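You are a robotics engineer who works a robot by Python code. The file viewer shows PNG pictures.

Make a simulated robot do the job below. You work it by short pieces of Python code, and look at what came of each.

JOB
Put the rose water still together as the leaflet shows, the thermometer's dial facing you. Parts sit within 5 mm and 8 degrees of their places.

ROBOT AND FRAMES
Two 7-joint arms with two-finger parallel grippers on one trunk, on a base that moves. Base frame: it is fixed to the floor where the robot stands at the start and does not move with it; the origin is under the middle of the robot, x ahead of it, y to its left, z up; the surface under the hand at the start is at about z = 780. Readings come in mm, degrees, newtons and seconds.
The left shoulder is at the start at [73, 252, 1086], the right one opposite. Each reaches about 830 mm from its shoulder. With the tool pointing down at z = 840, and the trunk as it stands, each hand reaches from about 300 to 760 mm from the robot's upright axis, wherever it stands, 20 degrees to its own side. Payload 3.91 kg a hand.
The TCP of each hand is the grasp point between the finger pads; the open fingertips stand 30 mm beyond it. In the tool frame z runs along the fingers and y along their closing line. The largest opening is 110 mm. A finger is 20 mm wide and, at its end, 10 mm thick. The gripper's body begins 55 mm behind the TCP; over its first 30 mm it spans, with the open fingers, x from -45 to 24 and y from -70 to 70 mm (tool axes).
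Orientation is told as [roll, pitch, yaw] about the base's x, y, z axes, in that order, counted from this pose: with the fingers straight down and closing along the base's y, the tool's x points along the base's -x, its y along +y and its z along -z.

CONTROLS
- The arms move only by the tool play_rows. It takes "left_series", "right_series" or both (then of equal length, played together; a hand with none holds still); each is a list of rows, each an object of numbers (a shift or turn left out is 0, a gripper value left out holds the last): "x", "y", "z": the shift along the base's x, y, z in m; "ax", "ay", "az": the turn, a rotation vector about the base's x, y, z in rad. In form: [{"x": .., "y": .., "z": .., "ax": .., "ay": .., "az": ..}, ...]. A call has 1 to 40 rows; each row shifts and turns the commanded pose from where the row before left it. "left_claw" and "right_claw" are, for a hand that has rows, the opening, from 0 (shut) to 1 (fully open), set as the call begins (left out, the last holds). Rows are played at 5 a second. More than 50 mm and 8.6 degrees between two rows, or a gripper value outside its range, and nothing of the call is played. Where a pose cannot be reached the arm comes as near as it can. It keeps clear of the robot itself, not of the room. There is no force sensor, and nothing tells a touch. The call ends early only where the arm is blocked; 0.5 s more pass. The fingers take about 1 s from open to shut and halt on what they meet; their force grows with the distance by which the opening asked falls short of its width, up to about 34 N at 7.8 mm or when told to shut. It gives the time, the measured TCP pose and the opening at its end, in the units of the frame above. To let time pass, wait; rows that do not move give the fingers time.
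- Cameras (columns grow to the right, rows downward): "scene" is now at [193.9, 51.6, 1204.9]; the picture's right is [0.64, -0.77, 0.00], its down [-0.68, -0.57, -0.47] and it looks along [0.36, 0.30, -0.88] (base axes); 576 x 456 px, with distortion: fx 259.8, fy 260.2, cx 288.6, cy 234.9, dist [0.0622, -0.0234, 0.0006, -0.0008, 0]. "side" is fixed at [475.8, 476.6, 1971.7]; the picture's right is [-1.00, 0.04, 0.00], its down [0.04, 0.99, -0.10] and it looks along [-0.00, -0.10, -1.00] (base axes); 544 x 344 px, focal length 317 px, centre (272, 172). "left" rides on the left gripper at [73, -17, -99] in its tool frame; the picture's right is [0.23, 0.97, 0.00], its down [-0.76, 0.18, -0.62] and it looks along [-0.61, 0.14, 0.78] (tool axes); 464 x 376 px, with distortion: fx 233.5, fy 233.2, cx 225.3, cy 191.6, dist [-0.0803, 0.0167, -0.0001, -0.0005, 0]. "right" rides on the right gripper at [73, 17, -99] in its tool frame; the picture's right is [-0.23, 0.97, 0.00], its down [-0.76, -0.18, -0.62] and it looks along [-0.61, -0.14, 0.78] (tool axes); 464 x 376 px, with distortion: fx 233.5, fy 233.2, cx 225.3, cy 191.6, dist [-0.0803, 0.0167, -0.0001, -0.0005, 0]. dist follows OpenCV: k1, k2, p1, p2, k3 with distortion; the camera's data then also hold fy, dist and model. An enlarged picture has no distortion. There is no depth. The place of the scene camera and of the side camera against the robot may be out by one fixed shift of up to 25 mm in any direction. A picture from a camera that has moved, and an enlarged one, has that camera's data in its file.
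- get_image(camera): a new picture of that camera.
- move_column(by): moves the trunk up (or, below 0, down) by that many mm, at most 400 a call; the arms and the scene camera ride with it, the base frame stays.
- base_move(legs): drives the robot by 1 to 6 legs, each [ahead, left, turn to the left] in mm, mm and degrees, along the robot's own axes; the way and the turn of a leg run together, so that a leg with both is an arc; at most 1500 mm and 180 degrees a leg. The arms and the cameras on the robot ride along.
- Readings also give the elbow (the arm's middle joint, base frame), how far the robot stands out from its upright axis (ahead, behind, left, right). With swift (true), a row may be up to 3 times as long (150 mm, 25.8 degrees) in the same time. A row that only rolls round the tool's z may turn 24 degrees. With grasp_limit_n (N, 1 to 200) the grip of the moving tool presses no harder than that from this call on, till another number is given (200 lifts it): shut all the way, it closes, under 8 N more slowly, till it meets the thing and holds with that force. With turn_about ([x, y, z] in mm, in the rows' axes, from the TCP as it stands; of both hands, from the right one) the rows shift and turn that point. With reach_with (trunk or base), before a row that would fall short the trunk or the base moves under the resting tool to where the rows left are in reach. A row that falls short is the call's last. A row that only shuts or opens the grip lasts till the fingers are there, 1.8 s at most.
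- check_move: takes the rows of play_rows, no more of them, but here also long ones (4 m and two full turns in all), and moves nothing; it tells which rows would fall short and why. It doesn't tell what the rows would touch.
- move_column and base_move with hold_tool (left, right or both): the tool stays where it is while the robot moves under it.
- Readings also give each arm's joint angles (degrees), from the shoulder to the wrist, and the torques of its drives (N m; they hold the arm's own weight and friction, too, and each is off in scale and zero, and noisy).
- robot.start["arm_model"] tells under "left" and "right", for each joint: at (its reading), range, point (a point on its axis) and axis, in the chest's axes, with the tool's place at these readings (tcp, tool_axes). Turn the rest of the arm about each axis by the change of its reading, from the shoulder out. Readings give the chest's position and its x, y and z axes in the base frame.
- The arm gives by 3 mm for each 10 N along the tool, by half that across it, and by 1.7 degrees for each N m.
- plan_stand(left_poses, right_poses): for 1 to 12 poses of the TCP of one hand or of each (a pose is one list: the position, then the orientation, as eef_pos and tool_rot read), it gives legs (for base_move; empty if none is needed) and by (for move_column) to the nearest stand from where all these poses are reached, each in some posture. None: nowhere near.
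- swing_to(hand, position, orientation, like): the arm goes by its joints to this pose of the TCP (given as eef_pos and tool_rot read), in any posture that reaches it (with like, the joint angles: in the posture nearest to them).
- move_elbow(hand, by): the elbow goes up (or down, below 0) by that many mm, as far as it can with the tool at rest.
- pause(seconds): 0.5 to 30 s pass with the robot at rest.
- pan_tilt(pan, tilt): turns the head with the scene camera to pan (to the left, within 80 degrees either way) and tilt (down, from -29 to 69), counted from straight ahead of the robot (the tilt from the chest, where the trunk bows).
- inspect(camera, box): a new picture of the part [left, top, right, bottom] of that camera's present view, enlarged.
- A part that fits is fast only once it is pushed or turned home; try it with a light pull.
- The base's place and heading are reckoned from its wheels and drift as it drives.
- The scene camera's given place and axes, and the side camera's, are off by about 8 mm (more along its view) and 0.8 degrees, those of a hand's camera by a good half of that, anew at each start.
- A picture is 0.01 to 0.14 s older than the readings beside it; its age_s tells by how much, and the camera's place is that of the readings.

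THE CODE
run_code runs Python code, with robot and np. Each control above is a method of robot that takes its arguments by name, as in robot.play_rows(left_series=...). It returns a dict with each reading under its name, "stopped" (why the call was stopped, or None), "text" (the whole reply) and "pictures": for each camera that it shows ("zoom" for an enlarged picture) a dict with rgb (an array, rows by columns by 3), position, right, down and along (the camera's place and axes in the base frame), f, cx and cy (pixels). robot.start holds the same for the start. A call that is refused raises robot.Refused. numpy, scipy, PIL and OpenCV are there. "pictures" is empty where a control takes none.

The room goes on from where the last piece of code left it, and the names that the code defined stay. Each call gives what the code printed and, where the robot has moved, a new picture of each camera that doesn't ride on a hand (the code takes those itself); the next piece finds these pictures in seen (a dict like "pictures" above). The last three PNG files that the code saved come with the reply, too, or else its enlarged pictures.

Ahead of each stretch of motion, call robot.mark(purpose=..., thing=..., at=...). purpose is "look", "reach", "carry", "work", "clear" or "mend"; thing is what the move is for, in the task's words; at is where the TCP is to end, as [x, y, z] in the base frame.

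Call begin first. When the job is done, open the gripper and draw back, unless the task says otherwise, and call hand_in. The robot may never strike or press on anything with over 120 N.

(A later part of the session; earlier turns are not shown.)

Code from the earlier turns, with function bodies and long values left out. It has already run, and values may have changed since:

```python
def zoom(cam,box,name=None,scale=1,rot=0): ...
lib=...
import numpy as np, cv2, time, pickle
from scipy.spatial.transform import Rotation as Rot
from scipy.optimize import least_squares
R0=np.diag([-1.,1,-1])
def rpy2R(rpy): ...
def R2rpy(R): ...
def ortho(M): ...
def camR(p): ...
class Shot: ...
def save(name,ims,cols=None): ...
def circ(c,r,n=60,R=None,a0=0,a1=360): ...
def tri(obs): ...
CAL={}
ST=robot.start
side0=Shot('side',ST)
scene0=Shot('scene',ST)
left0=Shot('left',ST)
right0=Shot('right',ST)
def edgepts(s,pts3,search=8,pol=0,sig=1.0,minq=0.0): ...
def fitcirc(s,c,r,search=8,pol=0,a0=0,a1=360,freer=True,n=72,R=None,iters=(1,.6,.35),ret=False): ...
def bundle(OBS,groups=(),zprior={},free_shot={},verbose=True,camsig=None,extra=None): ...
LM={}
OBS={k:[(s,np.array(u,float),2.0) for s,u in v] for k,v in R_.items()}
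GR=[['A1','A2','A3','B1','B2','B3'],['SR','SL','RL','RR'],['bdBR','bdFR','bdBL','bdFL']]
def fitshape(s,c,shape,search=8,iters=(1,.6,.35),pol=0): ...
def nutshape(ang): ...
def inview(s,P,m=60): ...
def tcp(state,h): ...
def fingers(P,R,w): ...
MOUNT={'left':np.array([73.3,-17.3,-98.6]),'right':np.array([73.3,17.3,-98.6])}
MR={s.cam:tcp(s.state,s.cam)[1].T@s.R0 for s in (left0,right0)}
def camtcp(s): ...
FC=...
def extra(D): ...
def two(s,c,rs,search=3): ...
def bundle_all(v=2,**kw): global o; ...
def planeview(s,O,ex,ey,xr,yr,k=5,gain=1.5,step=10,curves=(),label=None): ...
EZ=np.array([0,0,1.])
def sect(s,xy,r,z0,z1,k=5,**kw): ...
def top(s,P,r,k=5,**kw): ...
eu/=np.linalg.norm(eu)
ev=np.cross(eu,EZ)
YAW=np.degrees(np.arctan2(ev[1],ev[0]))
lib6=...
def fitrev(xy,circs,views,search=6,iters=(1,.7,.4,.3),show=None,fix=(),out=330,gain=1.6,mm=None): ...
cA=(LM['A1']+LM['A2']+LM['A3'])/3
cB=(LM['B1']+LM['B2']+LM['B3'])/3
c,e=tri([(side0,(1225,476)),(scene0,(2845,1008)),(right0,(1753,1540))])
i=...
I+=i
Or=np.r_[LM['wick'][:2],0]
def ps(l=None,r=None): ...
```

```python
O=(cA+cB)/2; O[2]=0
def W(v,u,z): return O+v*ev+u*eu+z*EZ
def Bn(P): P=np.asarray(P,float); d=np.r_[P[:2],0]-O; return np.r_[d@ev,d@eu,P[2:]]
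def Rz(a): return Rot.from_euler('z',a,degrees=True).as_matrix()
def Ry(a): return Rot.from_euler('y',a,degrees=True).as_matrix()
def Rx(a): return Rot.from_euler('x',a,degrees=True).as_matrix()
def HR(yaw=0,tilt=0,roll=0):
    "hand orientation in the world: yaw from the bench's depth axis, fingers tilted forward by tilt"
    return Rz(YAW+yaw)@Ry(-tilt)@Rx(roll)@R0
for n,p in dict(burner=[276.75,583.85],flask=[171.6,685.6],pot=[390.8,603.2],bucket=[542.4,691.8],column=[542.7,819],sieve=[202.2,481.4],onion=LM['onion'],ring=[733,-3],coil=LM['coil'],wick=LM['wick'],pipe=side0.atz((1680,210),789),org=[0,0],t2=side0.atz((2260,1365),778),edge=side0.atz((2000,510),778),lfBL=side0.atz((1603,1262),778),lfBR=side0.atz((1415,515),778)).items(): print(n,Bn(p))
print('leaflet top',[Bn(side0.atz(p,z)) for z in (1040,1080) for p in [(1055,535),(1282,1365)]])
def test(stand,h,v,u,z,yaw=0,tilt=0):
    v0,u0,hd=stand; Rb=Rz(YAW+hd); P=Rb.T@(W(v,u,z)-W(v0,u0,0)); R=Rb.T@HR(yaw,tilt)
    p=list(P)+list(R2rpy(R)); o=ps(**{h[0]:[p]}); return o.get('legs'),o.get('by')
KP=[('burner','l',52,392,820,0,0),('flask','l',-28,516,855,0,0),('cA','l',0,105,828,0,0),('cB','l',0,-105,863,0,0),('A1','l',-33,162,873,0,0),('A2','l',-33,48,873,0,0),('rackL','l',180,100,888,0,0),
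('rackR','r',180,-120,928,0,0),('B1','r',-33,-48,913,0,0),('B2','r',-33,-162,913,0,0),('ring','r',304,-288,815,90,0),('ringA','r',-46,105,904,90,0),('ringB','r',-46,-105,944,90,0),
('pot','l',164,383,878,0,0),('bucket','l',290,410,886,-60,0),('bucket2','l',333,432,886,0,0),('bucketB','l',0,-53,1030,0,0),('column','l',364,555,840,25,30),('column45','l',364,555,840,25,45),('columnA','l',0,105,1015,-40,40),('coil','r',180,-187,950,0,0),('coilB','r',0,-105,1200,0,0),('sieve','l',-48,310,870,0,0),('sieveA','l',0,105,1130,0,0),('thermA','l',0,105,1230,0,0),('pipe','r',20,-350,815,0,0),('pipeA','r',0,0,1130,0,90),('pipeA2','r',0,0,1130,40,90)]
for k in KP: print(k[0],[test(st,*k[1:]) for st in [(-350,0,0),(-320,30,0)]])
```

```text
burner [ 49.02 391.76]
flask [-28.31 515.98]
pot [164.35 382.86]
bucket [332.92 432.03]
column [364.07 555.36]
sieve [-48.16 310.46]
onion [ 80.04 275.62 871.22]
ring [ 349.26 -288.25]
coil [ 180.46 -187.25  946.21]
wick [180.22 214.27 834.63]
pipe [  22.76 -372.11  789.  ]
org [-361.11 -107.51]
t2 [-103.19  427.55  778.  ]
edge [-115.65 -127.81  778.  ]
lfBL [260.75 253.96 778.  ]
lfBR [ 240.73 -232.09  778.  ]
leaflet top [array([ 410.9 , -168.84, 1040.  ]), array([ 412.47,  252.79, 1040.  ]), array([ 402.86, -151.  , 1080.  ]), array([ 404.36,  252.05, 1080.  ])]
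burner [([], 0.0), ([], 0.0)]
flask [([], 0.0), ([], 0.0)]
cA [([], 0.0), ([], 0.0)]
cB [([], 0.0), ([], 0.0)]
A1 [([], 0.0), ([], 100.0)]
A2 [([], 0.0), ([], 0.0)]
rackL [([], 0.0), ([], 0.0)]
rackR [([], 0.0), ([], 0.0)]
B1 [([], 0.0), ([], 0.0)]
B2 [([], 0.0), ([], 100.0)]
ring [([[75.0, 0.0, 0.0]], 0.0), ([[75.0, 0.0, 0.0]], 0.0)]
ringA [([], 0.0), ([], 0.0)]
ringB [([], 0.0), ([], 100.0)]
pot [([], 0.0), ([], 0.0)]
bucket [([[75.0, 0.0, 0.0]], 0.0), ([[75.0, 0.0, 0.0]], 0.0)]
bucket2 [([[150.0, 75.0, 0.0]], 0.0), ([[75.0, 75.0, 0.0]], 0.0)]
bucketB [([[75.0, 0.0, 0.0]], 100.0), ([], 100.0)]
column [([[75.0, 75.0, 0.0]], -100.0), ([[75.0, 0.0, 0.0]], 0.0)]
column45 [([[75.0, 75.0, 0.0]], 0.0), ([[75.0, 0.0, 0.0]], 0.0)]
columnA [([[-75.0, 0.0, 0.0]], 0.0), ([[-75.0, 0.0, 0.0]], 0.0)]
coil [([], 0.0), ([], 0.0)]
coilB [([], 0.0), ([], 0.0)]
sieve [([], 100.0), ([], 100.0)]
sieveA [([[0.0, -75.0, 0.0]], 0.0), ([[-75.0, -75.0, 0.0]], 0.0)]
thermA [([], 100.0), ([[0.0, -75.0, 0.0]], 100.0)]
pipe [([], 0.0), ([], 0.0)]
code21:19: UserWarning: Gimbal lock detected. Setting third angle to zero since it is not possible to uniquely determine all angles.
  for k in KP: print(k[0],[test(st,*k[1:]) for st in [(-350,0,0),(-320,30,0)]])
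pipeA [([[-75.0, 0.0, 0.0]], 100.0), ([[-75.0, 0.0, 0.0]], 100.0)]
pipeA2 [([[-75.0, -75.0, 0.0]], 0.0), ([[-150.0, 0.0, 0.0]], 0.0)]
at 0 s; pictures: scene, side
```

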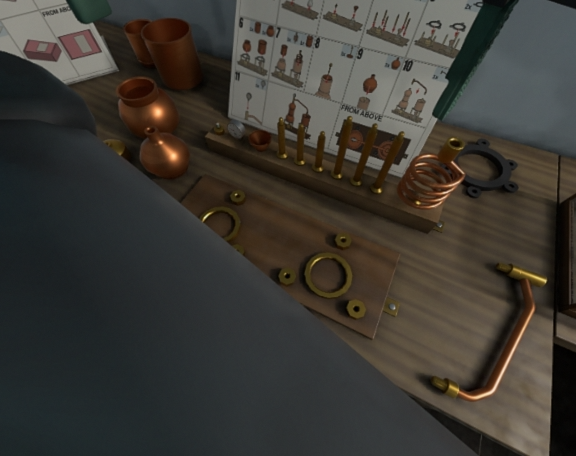

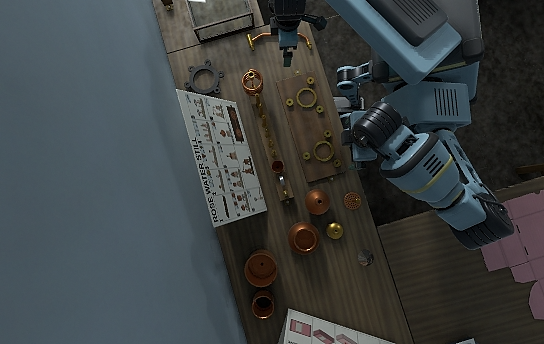

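```python
lib7=r'''
AM={h:{k:np.array(v,float) for k,v in m.items()} for h,m in robot.start['arm_model'].items()}
def fkc(h,q):
    m=AM[h]; R=np.eye(3); t=np.zeros(3); pts=[]; axs=[]
    for i in range(7):
        a=m['axis'][i]/np.linalg.norm(m['axis'][i]); p=m['point'][i]
        pts.append(R@p+t); axs.append(R@a)
        Ri=cv2.Rodrigues(a*np.radians(q[i]-m['at'][i]))[0]; t=t+R@(p-Ri@p); R=R@Ri
    return R@m['tcp']+t,R@ortho(m['tool_axes'].T),np.array(pts),np.array(axs)
def chest(st): return np.array(st['chest position'],float),ortho(np.array(st['chest axes'],float).T)
def fk(h,q,ch):
    P,R,pts,ax=fkc(h,q); return ch[0]+ch[1]@P,ch[1]@R,ch[0]+pts@ch[1].T
def ik(h,P,R,q0,ch,it=60,mid=0.0):
    Pc=ch[1].T@(P-ch[0]); Rc=ch[1].T@R; q=np.array(q0,float); lo,hi=AM[h]['range'].T; lo=lo+2; hi=hi-2
    for k in range(it):
        p,r,pts,ax=fkc(h,q); e=np.r_[Pc-p,200*cv2.Rodrigues(Rc@r.T)[0].ravel()]
        if np.linalg.norm(e)<.2 and (not mid or k>25): break
        J=np.vstack([np.cross(ax,p-pts).T,200*ax.T]); free=np.ones(7)
        for _ in range(3):
            Jf=J*free; Ji=Jf.T@np.linalg.inv(Jf@Jf.T+100*np.eye(6)); dq=np.degrees(Ji@e)
            if mid:
                z=-((q-(lo+hi)/2)/((hi-lo)/2))**5*mid*free; dq=dq+z-np.linalg.pinv(Jf)@(Jf@z)
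            b=((q>=hi)&(dq>0))|((q<=lo)&(dq<0))
            if not b.any(): break
            free[b]=0
        dq*=min(1,15/(np.abs(dq).max()+1e-9)); q=np.clip(q+dq,lo,hi)
    return q,np.linalg.norm(e)
'''
open('lib7.py','w').write(lib7); exec(lib7)
ch0=chest(ST)
for h in ('left','right'):
    P,R,pts=fk(h,ST[h+'_joint angles'],ch0); print(h,P,R2rpy(R),'\n',pts, camtcp(left0 if h=='left' else right0)[0])
    q=np.array(ST[h+'_joint angles']); print([(a,round(np.linalg.norm(np.diff(fkc(h,np.r_[q[:3],a,q[4:]])[2][[1,5]],axis=0)))) for a in (2,10,20,30,45,90,144)])
def testik(stand,h,v,u,z,yaw=0,tilt=0,ch=ch0):
    h={'l':'left','r':'right'}[h[0]]
    v0,u0,hd=stand; Rb=Rz(YAW+hd); P=Rb.T@(W(v,u,z)-W(v0,u0,0)); R=Rb.T@HR(yaw,tilt)
    q,e=ik(h,P,R,ST[h+'_joint angles'],ch,mid=6); return q.round(0).tolist(),round(e,1),fk(h,q,ch)[2][3].round(0).tolist()
for k in KP: print(k[0],testik((-330,20,0),*k[1:]))
r=robot.check_move(right_series=[dict(x=0.23,y=-0.05,z=-0.26)]); print(r['text'])
```

```text
left [ 276.24  331.46 1139.53] [-0.07 -0.04  0.04] 
 [[  72.79  181.5  1084.88]
 [  72.79  251.5  1084.88]
 [  60.13  338.43 1132.37]
 [  54.2   534.92 1260.97]
 [ 133.36  480.87 1298.02]
 [ 276.16  331.72 1329.52]
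 [ 276.21  331.65 1274.59]] [ 275.9  332.  1139.4]
[(2, 641), (10, 643), (20, 641), (30, 634), (45, 614), (90, 495), (144, 256)]
right [ 431.44   14.13 1076.88] [ 0.01  0.02 -0.01] 
 [[  72.79 -182.5  1084.88]
 [  72.79 -252.5  1084.88]
 [ 170.01 -266.57 1102.47]
 [ 399.14 -271.44 1154.3 ]
 [ 429.34 -181.78 1194.35]
 [ 431.5    14.08 1266.87]
 [ 431.46   14.09 1211.85]] [ 431.3    14.03 1078.53]
[(2, 641), (10, 643), (20, 641), (30, 634), (45, 614), (90, 495), (144, 256)]
burner ([-12.0, 114.0, 18.0, 127.0, 89.0, -58.0, 50.0], np.float64(0.0), [190.0, 552.0, 1172.0])
flask ([63.0, 112.0, -53.0, 128.0, 94.0, -63.0, 22.0], np.float64(0.0), [35.0, 569.0, 1180.0])
cA ([-64.0, 145.0, 81.0, 135.0, 78.0, -80.0, 101.0], np.float64(20.5), [361.0, 418.0, 1056.0])
cB ([-50.0, 145.0, 77.0, 127.0, 84.0, -62.0, 117.0], np.float64(220.4), [360.0, 418.0, 1123.0])
A1 ([-38.0, 145.0, 64.0, 142.0, 92.0, -69.0, 102.0], np.float64(11.4), [347.0, 420.0, 1175.0])
A2 ([-50.0, 145.0, 77.0, 137.0, 88.0, -72.0, 114.0], np.float64(90.7), [359.0, 418.0, 1127.0])
rackL ([-52.0, 145.0, 80.0, 102.0, 94.0, -79.0, 76.0], np.float64(68.6), [361.0, 418.0, 1115.0])
rackR ([123.0, 34.0, -88.0, 101.0, 93.0, -93.0, 68.0], np.float64(0.0), [366.0, -412.0, 1100.0])
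B1 ([126.0, 24.0, -90.0, 137.0, 94.0, -88.0, 113.0], np.float64(0.0), [387.0, -363.0, 1111.0])
B2 ([121.0, 48.0, -86.0, 142.0, 98.0, -94.0, 94.0], np.float64(22.2), [317.0, -481.0, 1087.0])
ring ([109.0, 37.0, -83.0, 66.0, 81.0, -86.0, -61.0], np.float64(0.0), [351.0, -429.0, 1030.0])
ringA ([125.0, -4.0, -91.0, 114.0, 93.0, -87.0, 28.0], np.float64(0.0), [402.0, -200.0, 1108.0])
ringB ([126.0, 35.0, -83.0, 142.0, 103.0, -93.0, 18.0], np.float64(17.9), [361.0, -419.0, 1116.0])
pot ([-22.0, 126.0, 36.0, 105.0, 106.0, -64.0, 37.0], np.float64(0.0), [254.0, 511.0, 1193.0])
bucket ([-41.0, 138.0, 53.0, 68.0, 113.0, -73.0, -42.0], np.float64(0.0), [328.0, 456.0, 1152.0])
bucket2 ([-49.0, 145.0, 62.0, 47.0, 112.0, -80.0, 7.0], np.float64(0.0), [358.0, 422.0, 1120.0])
bucketB ([-36.0, 145.0, 96.0, 121.0, 105.0, -75.0, 115.0], np.float64(197.3), [337.0, 418.0, 1203.0])
column ([-47.0, 135.0, 43.0, 56.0, 101.0, -39.0, 38.0], np.float64(0.0), [322.0, 471.0, 1119.0])
column45 ([-42.0, 132.0, 35.0, 70.0, 64.0, -27.0, 76.0], np.float64(0.0), [306.0, 486.0, 1131.0])
columnA ([-5.0, 145.0, 63.0, 142.0, 95.0, -45.0, 65.0], np.float64(48.0), [253.0, 420.0, 1310.0])
coil ([125.0, 43.0, -86.0, 104.0, 95.0, -96.0, 61.0], np.float64(0.0), [335.0, -459.0, 1106.0])
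coilB ([154.0, 32.0, -70.0, 109.0, 133.0, -112.0, 92.0], np.float64(0.0), [316.0, -404.0, 1258.0])
sieve ([2.0, 145.0, 4.0, 142.0, 112.0, -36.0, 54.0], np.float64(37.7), [231.0, 441.0, 1310.0])
sieveA ([-19.0, 145.0, 92.0, 119.0, 130.0, -91.0, 89.0], np.float64(30.1), [292.0, 418.0, 1275.0])
thermA ([4.0, 145.0, 76.0, 107.0, 146.0, -91.0, 73.0], np.float64(42.0), [207.0, 418.0, 1341.0])
pipe ([93.0, 84.0, -78.0, 133.0, 77.0, -81.0, 49.0], np.float64(0.0), [132.0, -581.0, 1061.0])
pipeA ([168.0, 1.0, -94.0, 142.0, 61.0, -113.0, 135.0], np.float64(36.9), [301.0, -230.0, 1328.0])
pipeA2 ([134.0, 19.0, -70.0, 142.0, 40.0, -92.0, 86.0], np.float64(94.3), [385.0, -336.0, 1171.0])
every row is in reach
at 0 s; pictures: scene, side
```

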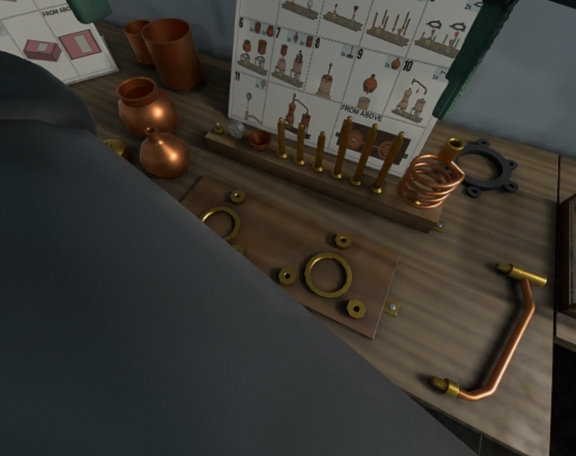

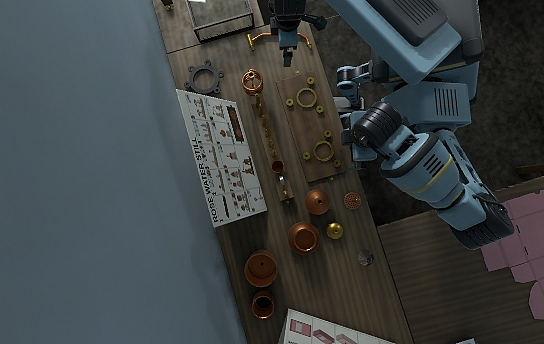

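```python
lib8=r'''
import warnings; warnings.filterwarnings('ignore')
EP=[np.zeros(6)]   # per stand: shift (mm) and turn (deg) from the reported frame to my measuring frame, about PIV
PIV=np.array([0,0,800.])
def epT(e=None):
    d=EP[-1 if e is None else e]; R=cv2.Rodrigues(np.radians(d[3:]))[0]; return R,d[:3]+PIV-R@PIV
def toW(P,R=None,e=None):
    Re,t=epT(e); return Re@P+t if R is None else (Re@P+t,Re@R)
def toB(P,R=None):
    Re,t=epT(); return Re.T@(P-t) if R is None else (Re.T@(P-t),Re.T@R)
def _pose(s,d=None):
    if d is None: d=CAL.get(s.cam,np.zeros(6))
    R=s.R0@cv2.Rodrigues(np.radians(d[3:]))[0]; C=s.C0+s.R0@d[:3]
    C,R=C+s.d[:3],cv2.Rodrigues(np.radians(s.d[3:]))[0]@R
    return (C,R) if s.cam=='side' else toW(C,R,getattr(s,'e',0))
Shot.pose=_pose
LOG=[]
def upd(r):
    global ST
    ST={k:v for k,v in r.items() if k not in('pictures','arm_model')}; LOG.append(ST)
    for s in LIVE: s.live=False
    LIVE.clear()
    if r.get('stopped'): print('STOPPED:',r['stopped'])
    extra_txt=[l for l in r['text'].split('\n') if not any(l.startswith(k) for k in r)]
    if extra_txt: print('TEXT:',extra_txt)
    return r
LIVE=[]
def shot(cam):
    s=Shot(cam,ST); s.e=len(EP)-1; LIVE.append(s); return s
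def handW(s):
    "TCP pose in the measuring frame that belongs to a hand camera's picture"
    P,R=camtcp(s); Rw=cv2.Rodrigues(np.radians(s.d[3:]))[0]
    return toW(s.C0+s.d[:3]+Rw@(P-s.C0),Rw@R,getattr(s,'e',0))
def nowB(h):
    p=robot.get_image(camera=h)['pictures'][h]; R=camR(p)@MR[h].T
    return np.array(p['position'],float)-R@MOUNT[h],R
def rv(R): return cv2.Rodrigues(R)[0].ravel()
def rm(v): return cv2.Rodrigues(np.asarray(v,float))[0]
def plan(start,wps,blend=35,acc=16):
    """wps: (P,R,step mm per row[,blend]); gives poses, one per row"""
    Ps=[start[0]]+[np.asarray(w[0],float) for w in wps]; Rs=[start[1]]
    for w in wps: Rs.append(Rs[-1] if w[1] is None else w[1])
    n=len(wps); L=[max(np.linalg.norm(Ps[i+1]-Ps[i]),np.degrees(np.linalg.norm(rv(Rs[i+1]@Rs[i].T)))*5.6,1e-3) for i in range(n)]; S=np.r_[0,np.cumsum(L)]
    def lin(s):
        i=min(max(np.searchsorted(S,s)-1,0),n-1); a=(s-S[i])/L[i]
        return Ps[i]+a*(Ps[i+1]-Ps[i]),rm(a*rv(Rs[i+1]@Rs[i].T))@Rs[i]
    bl=[min(wps[i-1][3] if len(wps[i-1])>3 else blend,L[i-1]*.5,L[i]*.5) for i in range(1,n)]
    def at(s):
        for i in range(1,n):
            b=bl[i-1]
            if b>0 and abs(s-S[i])<b:
                t=(s-S[i]+b)/(2*b); A=lin(S[i]-b); B=lin(S[i]+b)
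                return (1-t)**2*A[0]+2*t*(1-t)*Ps[i]+t*t*B[0],rm((1-t)**2*rv(A[1]@Rs[i].T)+t*t*rv(B[1]@Rs[i].T))@Rs[i]
        return lin(s)
    ss=np.linspace(0,S[-1],max(int(S[-1]*2),20)); ds=ss[1]
    v=np.array([wps[min(max(np.searchsorted(S,s)-1,0),n-1)][2] for s in ss],float); v[0]=min(v[0],6); v[-1]=min(v[-1],4)
    for i in range(1,len(v)): v[i]=min(v[i],np.sqrt(v[i-1]**2+2*acc*ds))
    for i in range(len(v)-2,-1,-1): v[i]=min(v[i],np.sqrt(v[i+1]**2+2*acc*ds))
    T=np.r_[0,np.cumsum(ds*2/(v[1:]+v[:-1]))]; N=max(int(np.ceil(T[-1]-1e-6)),1)
    return [at(s) for s in np.interp(np.linspace(0,T[-1],N+1)[1:],T,ss)]
def torows(start,poses):
    rows=[]; P,R=start
    for p,r in poses:
        d=(p-P)/1000; a=rv(r@R.T); rows.append(dict(zip(('x','y','z','ax','ay','az'),[round(float(x),6) for x in (*d,*a)]))); P,R=p,r
    return rows
def mk(purpose,thing,P): robot.mark(purpose=purpose,thing=thing,at=[round(float(a),1) for a in toB(np.asarray(P,float))])
def go(left=None,right=None,lc=None,rc=None,force=None,check=False,quiet=False,acc=16,**kw):
    """waypoints in the measuring frame; lc, rc: opening in mm"""
    pl={}
    for h,w in (('left',left),('right',right)):
        if w is not None: pl[h]=plan(CMD[h],[(toB(np.asarray(a[0],float)),None if a[1] is None else epT()[0].T@a[1],*a[2:]) for a in w],acc=acc) if len(w) else [CMD[h]]
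    N=max(len(p) for p in pl.values())
    for h in pl: pl[h]=pl[h]+[pl[h][-1]]*(N-len(pl[h]))
    if check:
        k=-(-N//40); r=robot.check_move(**{h+'_series':torows(CMD[h],(p[::-1][::k])[::-1]) for h,p in pl.items()}); print(N,'rows;',r['text']); return r
    for i in range(0,N,40):
        a={h+'_series':torows(CMD[h],p[i:i+40]) for h,p in pl.items()}
        if i==0:
            if lc is not None: a['left_claw']=float(np.clip(lc/110,0,1))
            if rc is not None: a['right_claw']=float(np.clip(rc/110,0,1))
            if force is not None: a['grasp_limit_n']=force
        r=upd(robot.play_rows(**a,**kw))
        for h,p in pl.items(): CMD[h]=p[i:i+40][-1]
        if r['stopped']: break
    if not quiet:
        for h in pl: rep(h,N)
    return r
def rep(h,N=''):
    P,R=nowB(h); e=P-CMD[h][0]
    print(h,N,'at',Bn(toW(P)),'err',e,'rot',np.degrees(rv(R@CMD[h][1].T)),'eef-cam',np.array(ST[h+'_eef_pos'])-P,'w',ST[h+'_grip_width'],'q',np.round(ST[h+'_joint angles']).astype(int).tolist(),'t',ST['time_s'])
def cur(h): return toW(*CMD[h])
def sync(*hs):
    for h in hs or ('left','right'): CMD[h]=nowB(h)
'''
open('lib8.py','w').write(lib8); exec(lib8)
for s in (side0,scene0,left0,right0): s.e=0
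LIVE+= [side0,scene0,left0,right0]
# keep what is still needed from the first views
scene0.fill(); left0.fill(); right0.fill()
d=Rz(-YAW/2)@W(-370,10,0); print(d)
mk('reach','burner',[276.75,583.85,880])
r=upd(robot.base_move(legs=[[round(d[0],1),round(d[1],1),round(YAW,1)]])); print(r['text']); print(r['pictures'].keys())
EP.append(np.zeros(6))
r=upd(robot.pan_tilt(pan=8,tilt=60)); print(r['text'])
```

```text
[-23.18 115.54   0.  ]
time_s: 2.0
left_eef_pos: [152.6, 498.5, 1140.3]
left_tool_rot: [0.0, 0.0, 13.7]
left_grip_width: 109.9
left_joint angles: [45.6, 119.5, 25.0, 129.5, 138.6, -98.6, 46.3]
left_joint torques: [3.88, 9.15, 4.63, -5.62, 0.03, 0.02, -0.05]
left_elbow: [-113.5, 641.6, 1261.0]
right_eef_pos: [378.4, 227.3, 1077.1]
right_tool_rot: [0.0, 0.0, 13.7]
right_grip_width: 109.8
right_joint angles: [131.0, 8.1, -70.1, 93.5, 102.2, -110.3, 89.4]
right_joint torques: [14.96, 0.33, 5.68, -0.77, -0.01, -0.14, 0.16]
right_elbow: [416.1, -58.5, 1155.7]
trunk travel left (down, up): [-350.0, 164.0]
robot x, y, heading: [-35.3, 111.7, 13.7]
stands out: [487.0, 306.0, 616.0, 334.0]
chest position: [18.1, 123.6, 1095.5]
chest axes: [[0.8351, 0.204, -0.5109], [-0.2376, 0.9714, -0.0004], [0.4962, 0.1217, 0.8596]]
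head pan, tilt: [39.8, 62.2]
dict_keys([])
time_s: 3.4
left_eef_pos: [152.9, 498.3, 1140.4]
left_tool_rot: [0.0, 0.0, 13.7]
left_grip_width: 109.9
left_joint angles: [45.6, 119.5, 25.0, 129.5, 138.6, -98.6, 46.3]
left_joint torques: [4.02, 9.32, 4.53, -5.55, 0.0, 0.02, -0.06]
left_elbow: [-113.5, 641.6, 1261.0]
right_eef_pos: [378.7, 227.2, 1077.0]
right_tool_rot: [0.1, 0.1, 13.8]
right_grip_width: 109.8
right_joint angles: [131.0, 8.1, -70.1, 93.5, 102.2, -110.3, 89.4]
right_joint torques: [15.17, 0.42, 5.72, -0.74, 0.02, -0.12, 0.17]
right_elbow: [416.1, -58.5, 1155.7]
trunk travel left (down, up): [-350.0, 164.0]
robot x, y, heading: [-35.4, 111.9, 13.8]
stands out: [487.0, 306.0, 616.0, 335.0]
chest position: [18.4, 123.4, 1095.5]
chest axes: [[0.8349, 0.2043, -0.5112], [-0.2377, 0.9713, 0.0], [0.4965, 0.1215, 0.8595]]
head pan, tilt: [8.1, 60.1]
at 3 s; pictures: scene, side
```

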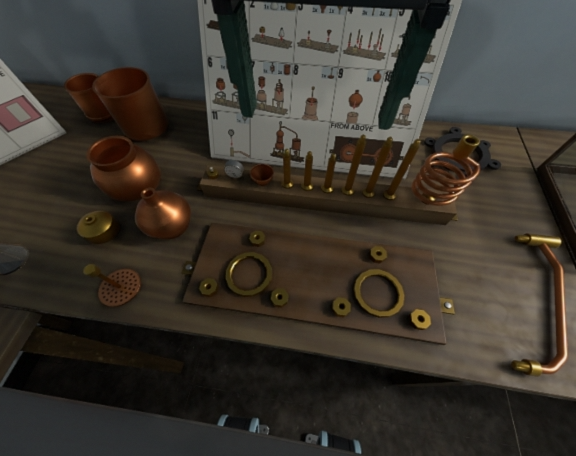

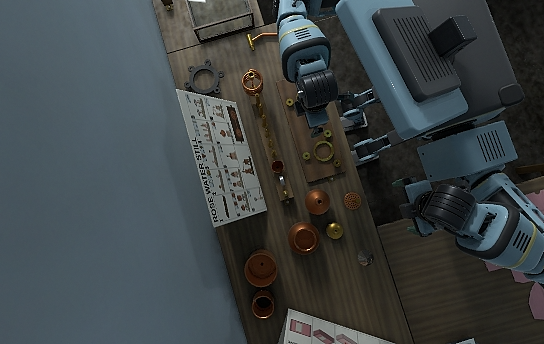

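```python
scene1=shot('scene'); left1=shot('left'); right1=shot('right')
for s in (left1,right1): print(camtcp(s)[0],R2rpy(camtcp(s)[1]),ST[s.cam+'_eef_pos'])
NUTS=['A1','A2','A3','B1','B2','B3']; SCR=['SR','SL','RL','RR']
ims=[]
for s in (scene1,left1,right1):
    for n in NUTS+SCR:
        if inview(s,LM[n]): ims.append(s.look(LM[n],50,out=170,gain=1.5,grid=False,curves=[circ(LM[n],5.3),circ(LM[n],14)],label=n+s.cam))
save('a.png',ims,8)
```

```text
[ 154.1   498.36 1140.19] [ 0.06 -0.06 13.67] [152.9, 498.3, 1140.4]
[ 378.92  226.98 1078.8 ] [-0.12  0.03 13.81] [378.7, 227.2, 1077.0]
at 3 s; pictures: a.png
```

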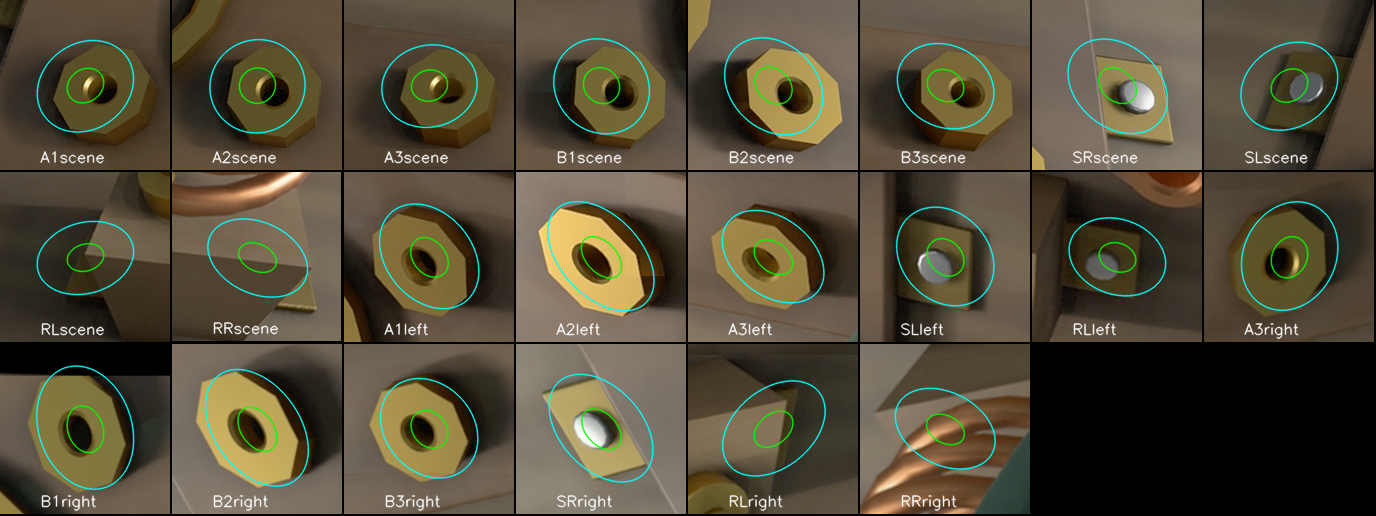

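```python
lib9=r'''
_m=ortho(np.array([[0.2274,0.9738,0],[-0.7617,0.1785,-0.6229],[-0.6067,0.141,0.7823]]).T)
MR={'left':_m,'right':np.diag([1,-1,1.])@_m@np.diag([-1,1,1.])}
def avgpose(p,st,h):
    R1=camR(p)@MR[h].T; P1=np.array(p['position'],float)-R1@MOUNT[h]; P2,R2=tcp(st,h)
    return (P1+P2)/2,rm(rv(R2@R1.T)/2)@R1
def fixshot(s):
    s.Craw=np.array(s.p['position'],float)
    if s.cam in MR:
        P,R=avgpose(s.p,s.state,s.cam); s.C0=P+R@MOUNT[s.cam]; s.R0=R@MR[s.cam]
    return s
def shot(cam):
    s=fixshot(Shot(cam,ST)); s.e=len(EP)-1; LIVE.append(s); return s
def nowB(h): return avgpose(robot.get_image(camera=h)['pictures'][h],ST,h)
def rep(h,N=''):
    P,R=nowB(h); e=P-CMD[h][0]
    print(h,N,'at',Bn(toW(P)).round(1),'err',e.round(1),'rot',np.degrees(rv(R@CMD[h][1].T)).round(1),'w',ST[h+'_grip_width'],'q',np.round(ST[h+'_joint angles']).astype(int).tolist(),'t',ST['time_s'])
def findlm(s,n,search=14):
    if n in NUTS:
        c=fitshape(s,LM[n],nutshape(36.3),search=search)[0]; c,q=fitshape(s,c,nutshape(36.3),search=5)
    else:
        c=fitcirc(s,LM[n],4.4,search=search,pol=-1,freer=False)[0]; c,_,q=fitcirc(s,c,4.4,search=3,pol=-1,freer=False)
    return c,q
def addobs(s,names,search=14,show=None):
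    ims=[]; out={}
    for n in names:
        c,q=findlm(s,n,search); out[n]=c
        OBS[n]=[o for o in OBS[n] if o[0] is not s]+[(s,s.proj(c),0.6 if n in NUTS else 1.2)]
        ims.append(s.look(c,40,out=150,gain=1.5,grid=False,curves=[c+p for p in nutshape(36.3)] if n in NUTS else [circ(c,4.4)],label=n+s.cam))
    print(s.cam,{n:(c-LM[n])[:2].round(1).tolist() for n,c in out.items()})
    return ims
def ba(v=1,fixLM=False):
    from scipy.sparse import lil_matrix
    names=[n for n in OBS]; idx={n:i for i,n in enumerate(names)}
    per={}
    for i,n in enumerate(names):
        for o in OBS[n]: per.setdefault(id(o[0]),[o[0],[],[],[]]); e=per[id(o[0])]; e[1].append(i); e[2].append(o[1]); e[3].append(o[2])
    shots=[e[0] for e in per.values() if e[0].cam!='side']; cams=['left','right','scene','side']; cs={'left':(4,.45),'right':(4,.45),'scene':(14,.8),'side':(14,.8)}
    x0=np.concatenate([LM[n] for n in names]+[CAL[c] for c in cams]+[s.d for s in shots]+EP[1:]); N=3*len(names)
    def unpack(x):
        k=N
        for c in cams: CAL[c]=x[k:k+6].copy(); k+=6
        for s in shots: s.d=x[k:k+6].copy(); k+=6
        for i in range(1,len(EP)): EP[i]=x[k:k+6].copy(); k+=6
        return x[:N].reshape(-1,3)
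    def res(x):
        P=unpack(x); r=[]; D=dict(zip(names,P))
        for s,ii,uv,sg in per.values():
            e=((s.proj(P[ii])-np.array(uv))/np.array(sg)[:,None]).ravel(); r.append(np.sign(e)*np.sqrt(8*(np.sqrt(1+e*e/4)-1)))
        for c in cams: r.append(CAL[c]/np.repeat(cs[c],3))
        for s in shots: r.append(s.d/np.repeat((5,.4) if s.cam=='scene' else (.5,.1),3))
        for e in EP[1:]: r.append(e/[15,15,.3,.03,.03,1.5])
        for g in GR:
            z=np.array([D[n][2] for n in g]); r.append((z-z.mean())/0.05)
        g=D['_pad']-[400,0,900]; r.append((g-[10,55,30])/[.5,.25,.3])
        for s,l in FC.items():
            P_,R_=handW(s); ps_=s.pose()
            for (a,b),uv in l: r.append((s.proj(P_+R_@(g*[a,b,1]),ps_)-uv)/1.2)
        return np.concatenate(r)
    o=least_squares(res,x0,method='lm'); P=unpack(o.x); sd=np.sqrt(np.diag(np.linalg.pinv(o.jac.T@o.jac)))
    for i,n in enumerate(names):
        LM[n]=P[i].copy(); bad=[(a[0].cam,*np.round(a[0].proj(P[i])-a[1],1).tolist()) for a in OBS[n] if np.abs(a[0].proj(P[i])-a[1]).max()/a[2]>3]
        if v>1 or (v and bad): print(n,Bn(P[i]),sd[3*i:3*i+3],bad)
    if v:
        for i,c in enumerate(cams[:2]): print(c,CAL[c],'+-',sd[N+6*i:N+6*i+6])
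        print('EP',EP[-1],'cost %.0f dof %d'%(2*o.cost,len(o.fun)-len(x0)),'last shots',[s.d.round(2).tolist() for s in shots[-3:]])
'''
open('lib9.py','w').write(lib9); exec(lib9)
lib=lib.replace("np.array(z['position'])-s.C0","np.array(z['position'])-np.array(s.p['position'])")
_old=Shot; exec(lib); _old.fill=Shot.fill; Shot=_old
for s in (left0,right0,left1,right1,scene0,scene1,side0): fixshot(s)
EP[1]=np.array([1.5,3.,0,0,0,0]); scene1.d=np.array([0,2.,0,0,0,0])
I=addobs(scene1,NUTS+['SR','SL'])+addobs(left1,['A1','A2','A3','SL','RL'])+addobs(right1,['A3','B1','B2','B3','SR'])
save('a.png',I,9)
for k in ('pot','funnel','wick','sieve','burner','flask'): OBS.pop(k)
ba(2)
```

```text
scene {'A1': [2.4, 0.2], 'A2': [1.8, -0.1], 'A3': [2.5, -0.4], 'B1': [1.6, -0.7], 'B2': [0.9, -1.1], 'B3': [1.7, -1.2], 'SR': [0.7, -1.1], 'SL': [2.9, -0.4]}
left {'A1': [4.6, 0.8], 'A2': [3.9, 0.3], 'A3': [4.7, -0.1], 'SL': [5.1, 0.4], 'RL': [6.2, -0.1]}
right {'A3': [3.0, 0.6], 'B1': [2.3, 0.6], 'B2': [1.6, 0.5], 'B3': [2.1, 0.1], 'SR': [1.4, 0.3]}
B2 [ -33.4  -162.3   800.18] [0.96 0.75 1.37] []
B1 [-33.42 -47.68 800.19] [0.89 0.58 1.37] []
B3 [  65.65 -104.86  800.19] [1.06 0.64 1.37] []
A2 [-33.46  48.15 800.19] [0.85 0.55 1.37] []
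A1 [-33.47 162.63 800.19] [0.85 0.64 1.37] []
A3 [ 65.49 105.34 800.19] [0.96 0.64 1.37] []
SR [  -0.45 -212.48  783.85] [1.07 0.85 1.46] []
SL [ -0.74 212.21 783.84] [0.92 0.77 1.46] []
RL [179.34 246.23 783.84] [1.23 1.01 1.46] []
RR [ 179.69 -246.63  783.85] [1.65 0.94 1.46] []
onion [ 79.39 275.27 872.1 ] [0.96 0.96 1.39] []
coil [ 179.91 -186.96  945.95] [1.26 0.67 1.19] []
bucket [331.72 431.41 887.6 ] [1.45 1.53 1.67] []
bdBR [  90.48 -198.96  787.21] [1.47 1.05 1.91] []
bdFR [ -59.79 -198.7   787.21] [1.2  1.19 1.91] []
bdBL [ 90.04 199.62 787.21] [1.41 1.35 1.91] []
bdFL [-60.05 199.83 787.21] [1.19 1.2  1.91] []
_pad [  49.66 -153.41  929.95] [0.06 0.24 0.3 ] []
left [ 2.94 -1.62  3.14 -0.25  0.24 -0.21] +- [0.32 0.41 0.69 0.14 0.11 0.06]
right [ 0.41 -0.26  3.87 -0.21  0.16 -0.36] +- [0.39 0.52 0.69 0.19 0.13 0.06]
EP [ 0.06 -0.04 -0.01 -0.    0.    0.34] cost 28 dof 109 last shots [[0.08, -0.07, -0.0, -0.03, -0.02, -0.04], [-0.02, 0.07, -0.05, 0.06, 0.01, -0.03], [-0.1, 0.06, -0.01, 0.0, 0.03, 0.03]]
at 3 s; pictures: a.png
```

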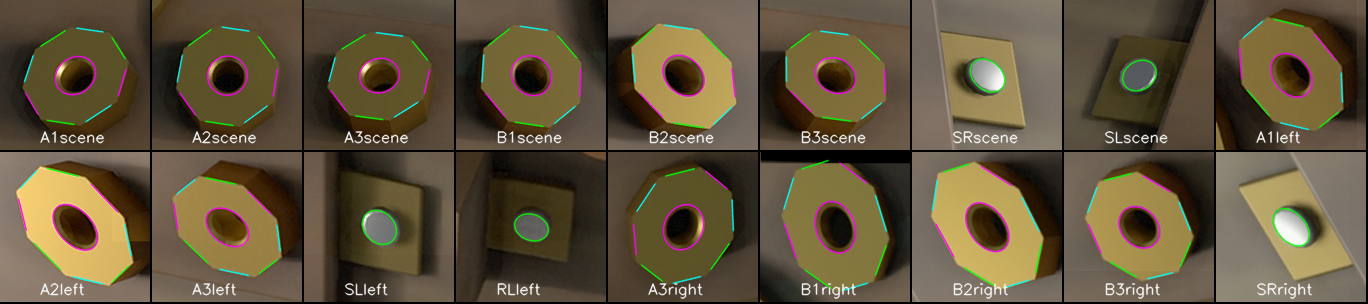

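```python
def frame():
    global O,eu,ev,YAW,cA,cB,ZN
    cA=(LM['A1']+LM['A2']+LM['A3'])/3; cB=(LM['B1']+LM['B2']+LM['B3'])/3; ZN=cA[2]
    eu=cA-cB; eu[2]=0; eu/=np.linalg.norm(eu); ev=np.cross(eu,EZ); YAW=np.degrees(np.arctan2(ev[1],ev[0])); O=(cA+cB)/2; O[2]=0
frame(); print(O,YAW)
I=[]
xb,i=fitrev([276.3,583.3],[(9,817.5),(27.9,803),(27.9,779)],[(left0,0,None),(left1,0,None),(scene1,0,(180,100)),(left0,1,None),(left1,1,None),(scene1,1,None),(left0,2,(0,70)),(scene1,2,(0,70))],show='burner',out=250);I+=i
xf,i=fitrev([171.3,685],[(10.8,839),(7.9,839),(27.7,779)],[(left0,0,None),(left0,1,None),(left1,0,None),(left1,1,None),(side0,0,None),(left1,2,(0,70)),(left0,2,(0,70))],show='flask',out=250);I+=i
xs,i=fitrev(cA,[(37.5,796),(30.5,796)],[(left1,0,(180,80)),(scene1,0,(180,100)),(side0,0,None),(left0,0,(180,80))],show='seatA',fix=(0,1),out=250);I+=i
save('a.png',I,5)
save('b.png',[sect(scene1,xb,45,750,840,5),sect(left1,xf,45,745,860,5),sect(scene1,cA,50,740,840,5)])
CMD={}; sync()
pb=np.r_[xb[:2],0]; print(Bn(pb),Bn(xf[:2]))
ch=chest(ST)
for q0 in (ST['left_joint angles'],[110,50,-80,110,90,-90,60]):
    print(ik('left',*toB(pb+[0,0,900],HR(0)),q0,ch,mid=6))
r=go(left=[(pb+[0,0,900],HR(0),45),(pb+[0,0,820],None,30,0),(pb+[0,0,930],None,30,0),(W(0,105,930),None,45),(W(0,105,828),None,30,0),(W(0,105,930),None,30,0),(W(-28,516,930),None,45),(W(-28,516,855),None,45,0),(W(-28,516,960),None,45,0),(W(0,-105,960),None,45,0),(W(0,-105,863),None,45,0)],right=[(W(90,-330,1060),HR(0),45)],check=True)
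```

```text
[323.77 192.01   0.  ] 14.066007695969612
burner xy [275.92 583.17] r,z [[9.2, 818.6], [28.0, 804.8], [28.2, 780.8]] res 0.31
flask xy [171.29 685.5 ] r,z [[10.8, 838.7], [8.1, 837.5], [27.2, 777.0]] res 0.44
seatA xy [298.21 294.01] r,z [[37.5, 796.3], [30.5, 796.0]] res 0.26
[ 48.65 391.06   0.  ] [-27.97 515.76]
(array([ -2.19, 115.9 ,  21.85, 120.75, 102.53, -67.69,  40.38]), np.float64(0.0009765384782058352))
(array([111.22,  77.48, -78.48, 120.77,  89.37, -92.96,  43.03]), np.float64(1.0876661368623517e-06))
58 rows; left hand would fall short: row 11, 12, 13, 25, 26, 27, 28, 29 (row 11: joint 2 at its end (1 is at the shoulder); short by 8.0 mm and 0.0 degrees; the last pose is in reach with the trunk moved by 50.0 mm; with reach_with the robot looks for a place from which the rows are in reach)
at 3 s; pictures: scene, side, a.png, b.png
```

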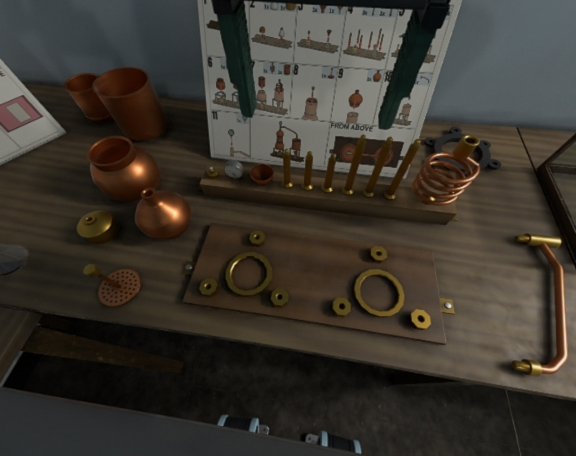

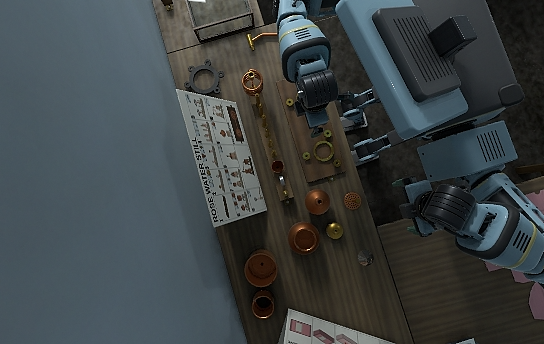

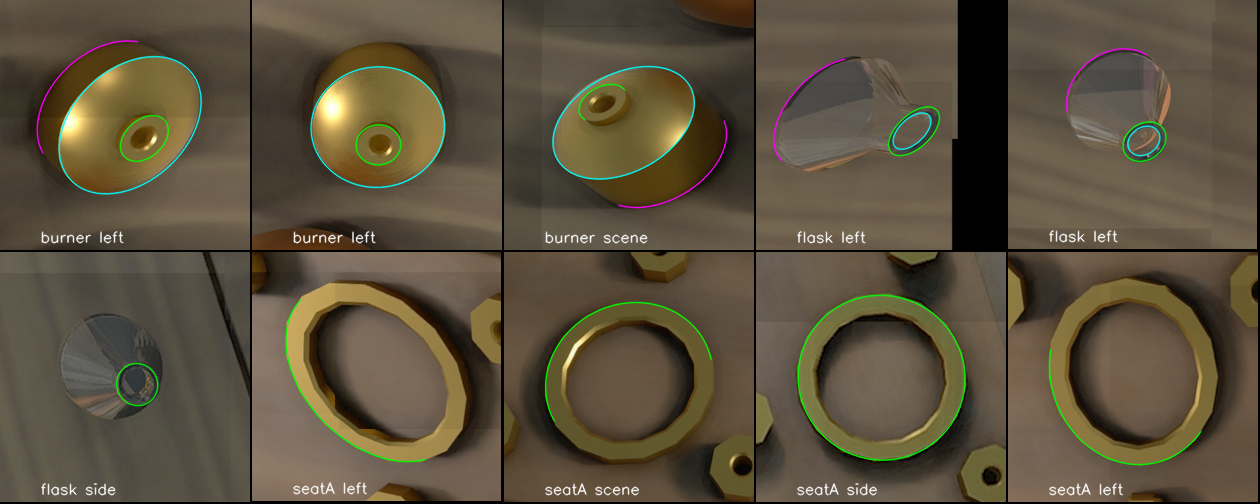

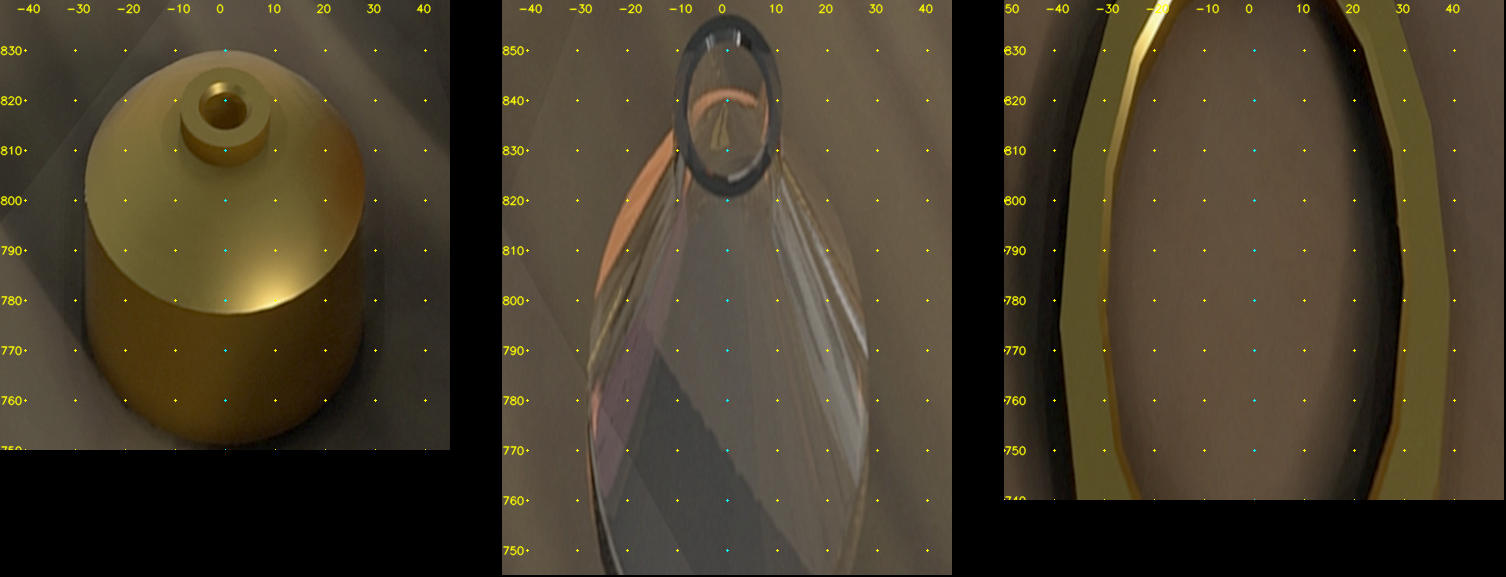

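```python
q0=np.array(ST['left_joint angles'])
Ph=pb+[0,0,905]
q1,e=ik('left',*toB(Ph,HR(0)),[110,65,-80,120,90,-90,50],ch); print(q1,e)
for a in np.linspace(0,1,9):
    P,R,pts=fk('left',q0+a*(q1-q0),ch); print(Bn(toW(P)).round(0),R2rpy(R).round(0),'tip',Bn(toW(P+30*R[:,2])).round(0),'elbow',Bn(toW(pts[3])).round(0))
print('right wait',ik('right',*toB(W(60,-330,1050),HR(0)),ST['right_joint angles'],ch))
```

```text
[112.22  77.49 -78.67 120.77  89.95 -93.54  43.06] 0.1479636761517733
[ -93.  340. 1140.] [-0. -0. 14.] tip [ -93.  340. 1110.] elbow [-315.  543. 1261.]
[ -78.  374. 1120.] [-4. -2. 19.] tip [ -77.  373. 1090.] elbow [-326.  561. 1228.]
[ -63.  401. 1093.] [-7. -2. 23.] tip [ -62.  398. 1063.] elbow [-327.  575. 1193.]
[ -47.  419. 1061.] [-9. -2. 25.] tip [ -45.  414. 1031.] elbow [-320.  585. 1159.]
[ -29.  426. 1026.] [-10.  -1.  25.] tip [-27. 421. 996.] elbow [-305.  591. 1129.]
[ -9. 424. 991.] [-10.  -0.  24.] tip [ -8. 419. 961.] elbow [-284.  593. 1104.]
[ 11. 415. 958.] [-8.  0. 22.] tip [ 11. 410. 928.] elbow [-257.  592. 1087.]
[ 30. 403. 929.] [-5.  0. 18.] tip [ 30. 400. 899.] elbow [-227.  587. 1077.]
[ 49. 391. 905.] [ 0.  0. 14.] tip [ 49. 391. 875.] elbow [-196.  578. 1076.]
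right wait (array([ 126.71,   65.23,  -68.73,  114.38,  104.15, -113.  ,   52.54]), np.float64(0.0014654891971261244))
at 3 s; pictures: none, as the robot has not moved
```

```python
def swing(h,P,R,like=None):
    p,r=toB(np.asarray(P,float),R); kw={} if like is None else {'like':[round(float(a),1) for a in like]}
    o=upd(robot.swing_to(hand=h,position=[round(float(a),2) for a in p],orientation=[round(float(a),2) for a in R2rpy(r)],**kw)); CMD[h]=(p,r); rep(h); return o
mk('reach','burner',pb+[0,0,821])
swing('left',Ph,HR(0),q1)
l2=shot('left')
I=[]
x,i=fitrev(xb,[(9.1,818.3),(28,804.3),(28,780.3)],[(l2,0,None),(l2,1,None),(l2,2,(0,70))],show='burner',out=400,fix=(3,5,7));I+=i
I.append(l2.crop((1620,1400),3000,2400,out=900,gain=1.4))
save('a.png',I)
```

```text
left  at [ 48.7 391.2 905.8] err [0.  0.2 0.8] rot [-0.1 -0.2  0. ] w 109.9 q [109, 77, -74, 121, 90, -94, 43] t 7.1
burner xy [276.3  584.82] r,z [[9.0, 818.3], [28.0, 804.3], [28.0, 780.3]] res 0.12
at 7 s; pictures: scene, side, a.png
```

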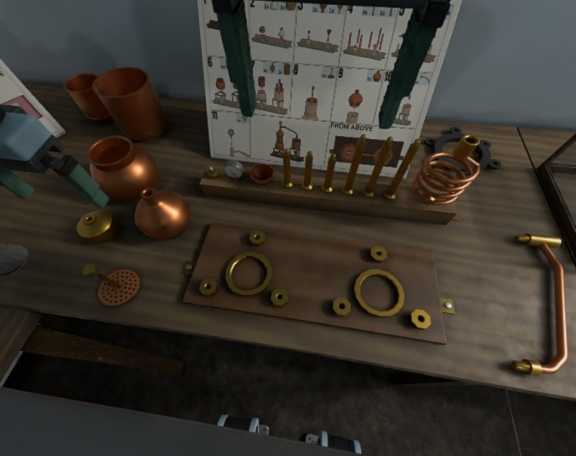

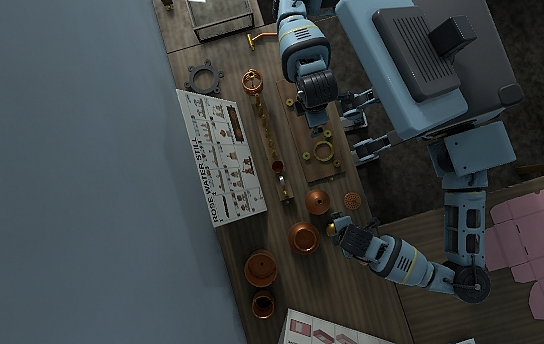

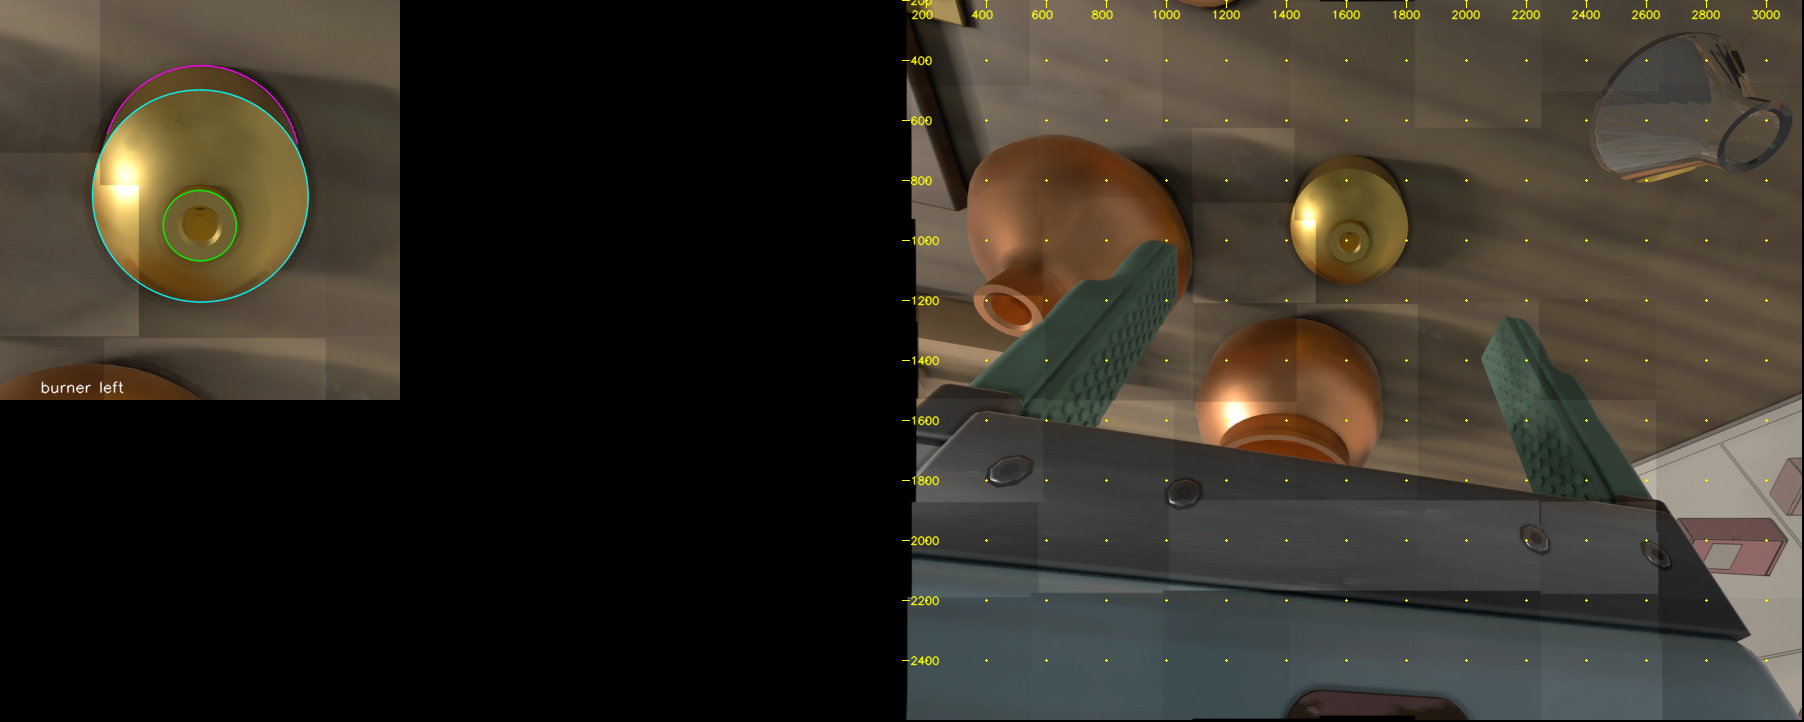

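```python
lib=lib.replace("s.img[v0:v1,u0:u1]=cv2.warpAffine(z['rgb'],M,(u1-u0,v1-v0),flags=cv2.INTER_CUBIC|cv2.WARP_INVERSE_MAP,borderMode=cv2.BORDER_REPLICATE)",
"""T=cv2.warpAffine(z['rgb'],M,(u1-u0,v1-v0),flags=cv2.INTER_CUBIC|cv2.WARP_INVERSE_MAP,borderMode=cv2.BORDER_REPLICATE)
                B=s.img[v0:v1,u0:u1]; ok=(B.max(-1)>0)&(T.max(-1)<245)&(B.max(-1)<245)
                if ok.mean()>.2: T=np.clip(T*(B[ok].mean(0)/np.maximum(T[ok].mean(0),1)),0,255).astype(np.uint8)
                s.img[v0:v1,u0:u1]=T""")
open('lib.py','w').write(lib)
_old=Shot; exec(lib); _old.fill=Shot.fill; Shot=_old
def addcirc(name,s,c,rs,sig=.8,search=5):
    c2,q=fitshape(s,c,[circ([0,0,0],r) if np.isscalar(r) else circ([0,0,r[1]],r[0]) for r in rs],search=search,iters=(1,.7,.5))
    OBS[name]=[o for o in OBS.get(name,[]) if o[0] is not s]+[(s,s.proj(c2),sig)]; LM.setdefault(name,np.array(c,float))
    return s.look(c2,max(np.ravel(r)[0] for r in rs)*3,out=180,grid=False,gain=1.5,curves=[circ(c2,r) if np.isscalar(r) else circ(c2+[0,0,r[1]],r[0]) for r in rs],label=name+s.cam)
I=[]
LM.pop('burner',None); LM.pop('flask',None)
for s in (left0,left1,scene1,side0): I.append(addcirc('burner',s,[275.92,583.17,804.5],[28]))
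I.append(addcirc('burner',l2,[276.3,584.82,804.3],[28]))
for s in (left0,left1): I.append(addcirc('flask',s,[171.29,685.5,838.7],[10.8,7.9],search=4))
I.append(addcirc('flask',l2,l2.atz((2962,658),838.7),[10.8,7.9],search=10,sig=1.5))
I.append(addcirc('onion',l2,l2.atz((478,1240),872.1),[11.1,7.2],search=10,sig=1.5))
I.append(addcirc('onion',left1,LM['onion'],[11.1,7.2],search=4))
I.append(addcirc('onion',scene1,LM['onion'],[11.1,7.2],search=4))
save('a.png',I,6)
ba(); frame(); print(Bn(LM['burner']),Bn(LM['flask']),ZN,Bn(handW(l2)[0]))
```

```text
left [ 2.77 -1.66  3.08 -0.27  0.3  -0.2 ] +- [0.3  0.37 0.69 0.12 0.1  0.05]
right [ 0.27 -0.43  3.79 -0.28  0.21 -0.34] +- [0.38 0.45 0.68 0.16 0.13 0.06]
EP [-0.38 -0.05 -0.06 -0.01  0.    0.32] cost 35 dof 125 last shots [[-0.05, 0.12, -0.14, 0.07, 0.02, -0.03], [-0.13, 0.23, 0.03, -0.01, 0.01, 0.08], [-0.06, -0.3, -0.23, -0.01, 0.02, -0.08]]
[ 49.02 391.91 803.53] [-28.24 516.06 838.98] 799.7706956674923 [ 48.21 390.54 905.38]
at 7 s; pictures: a.png
```

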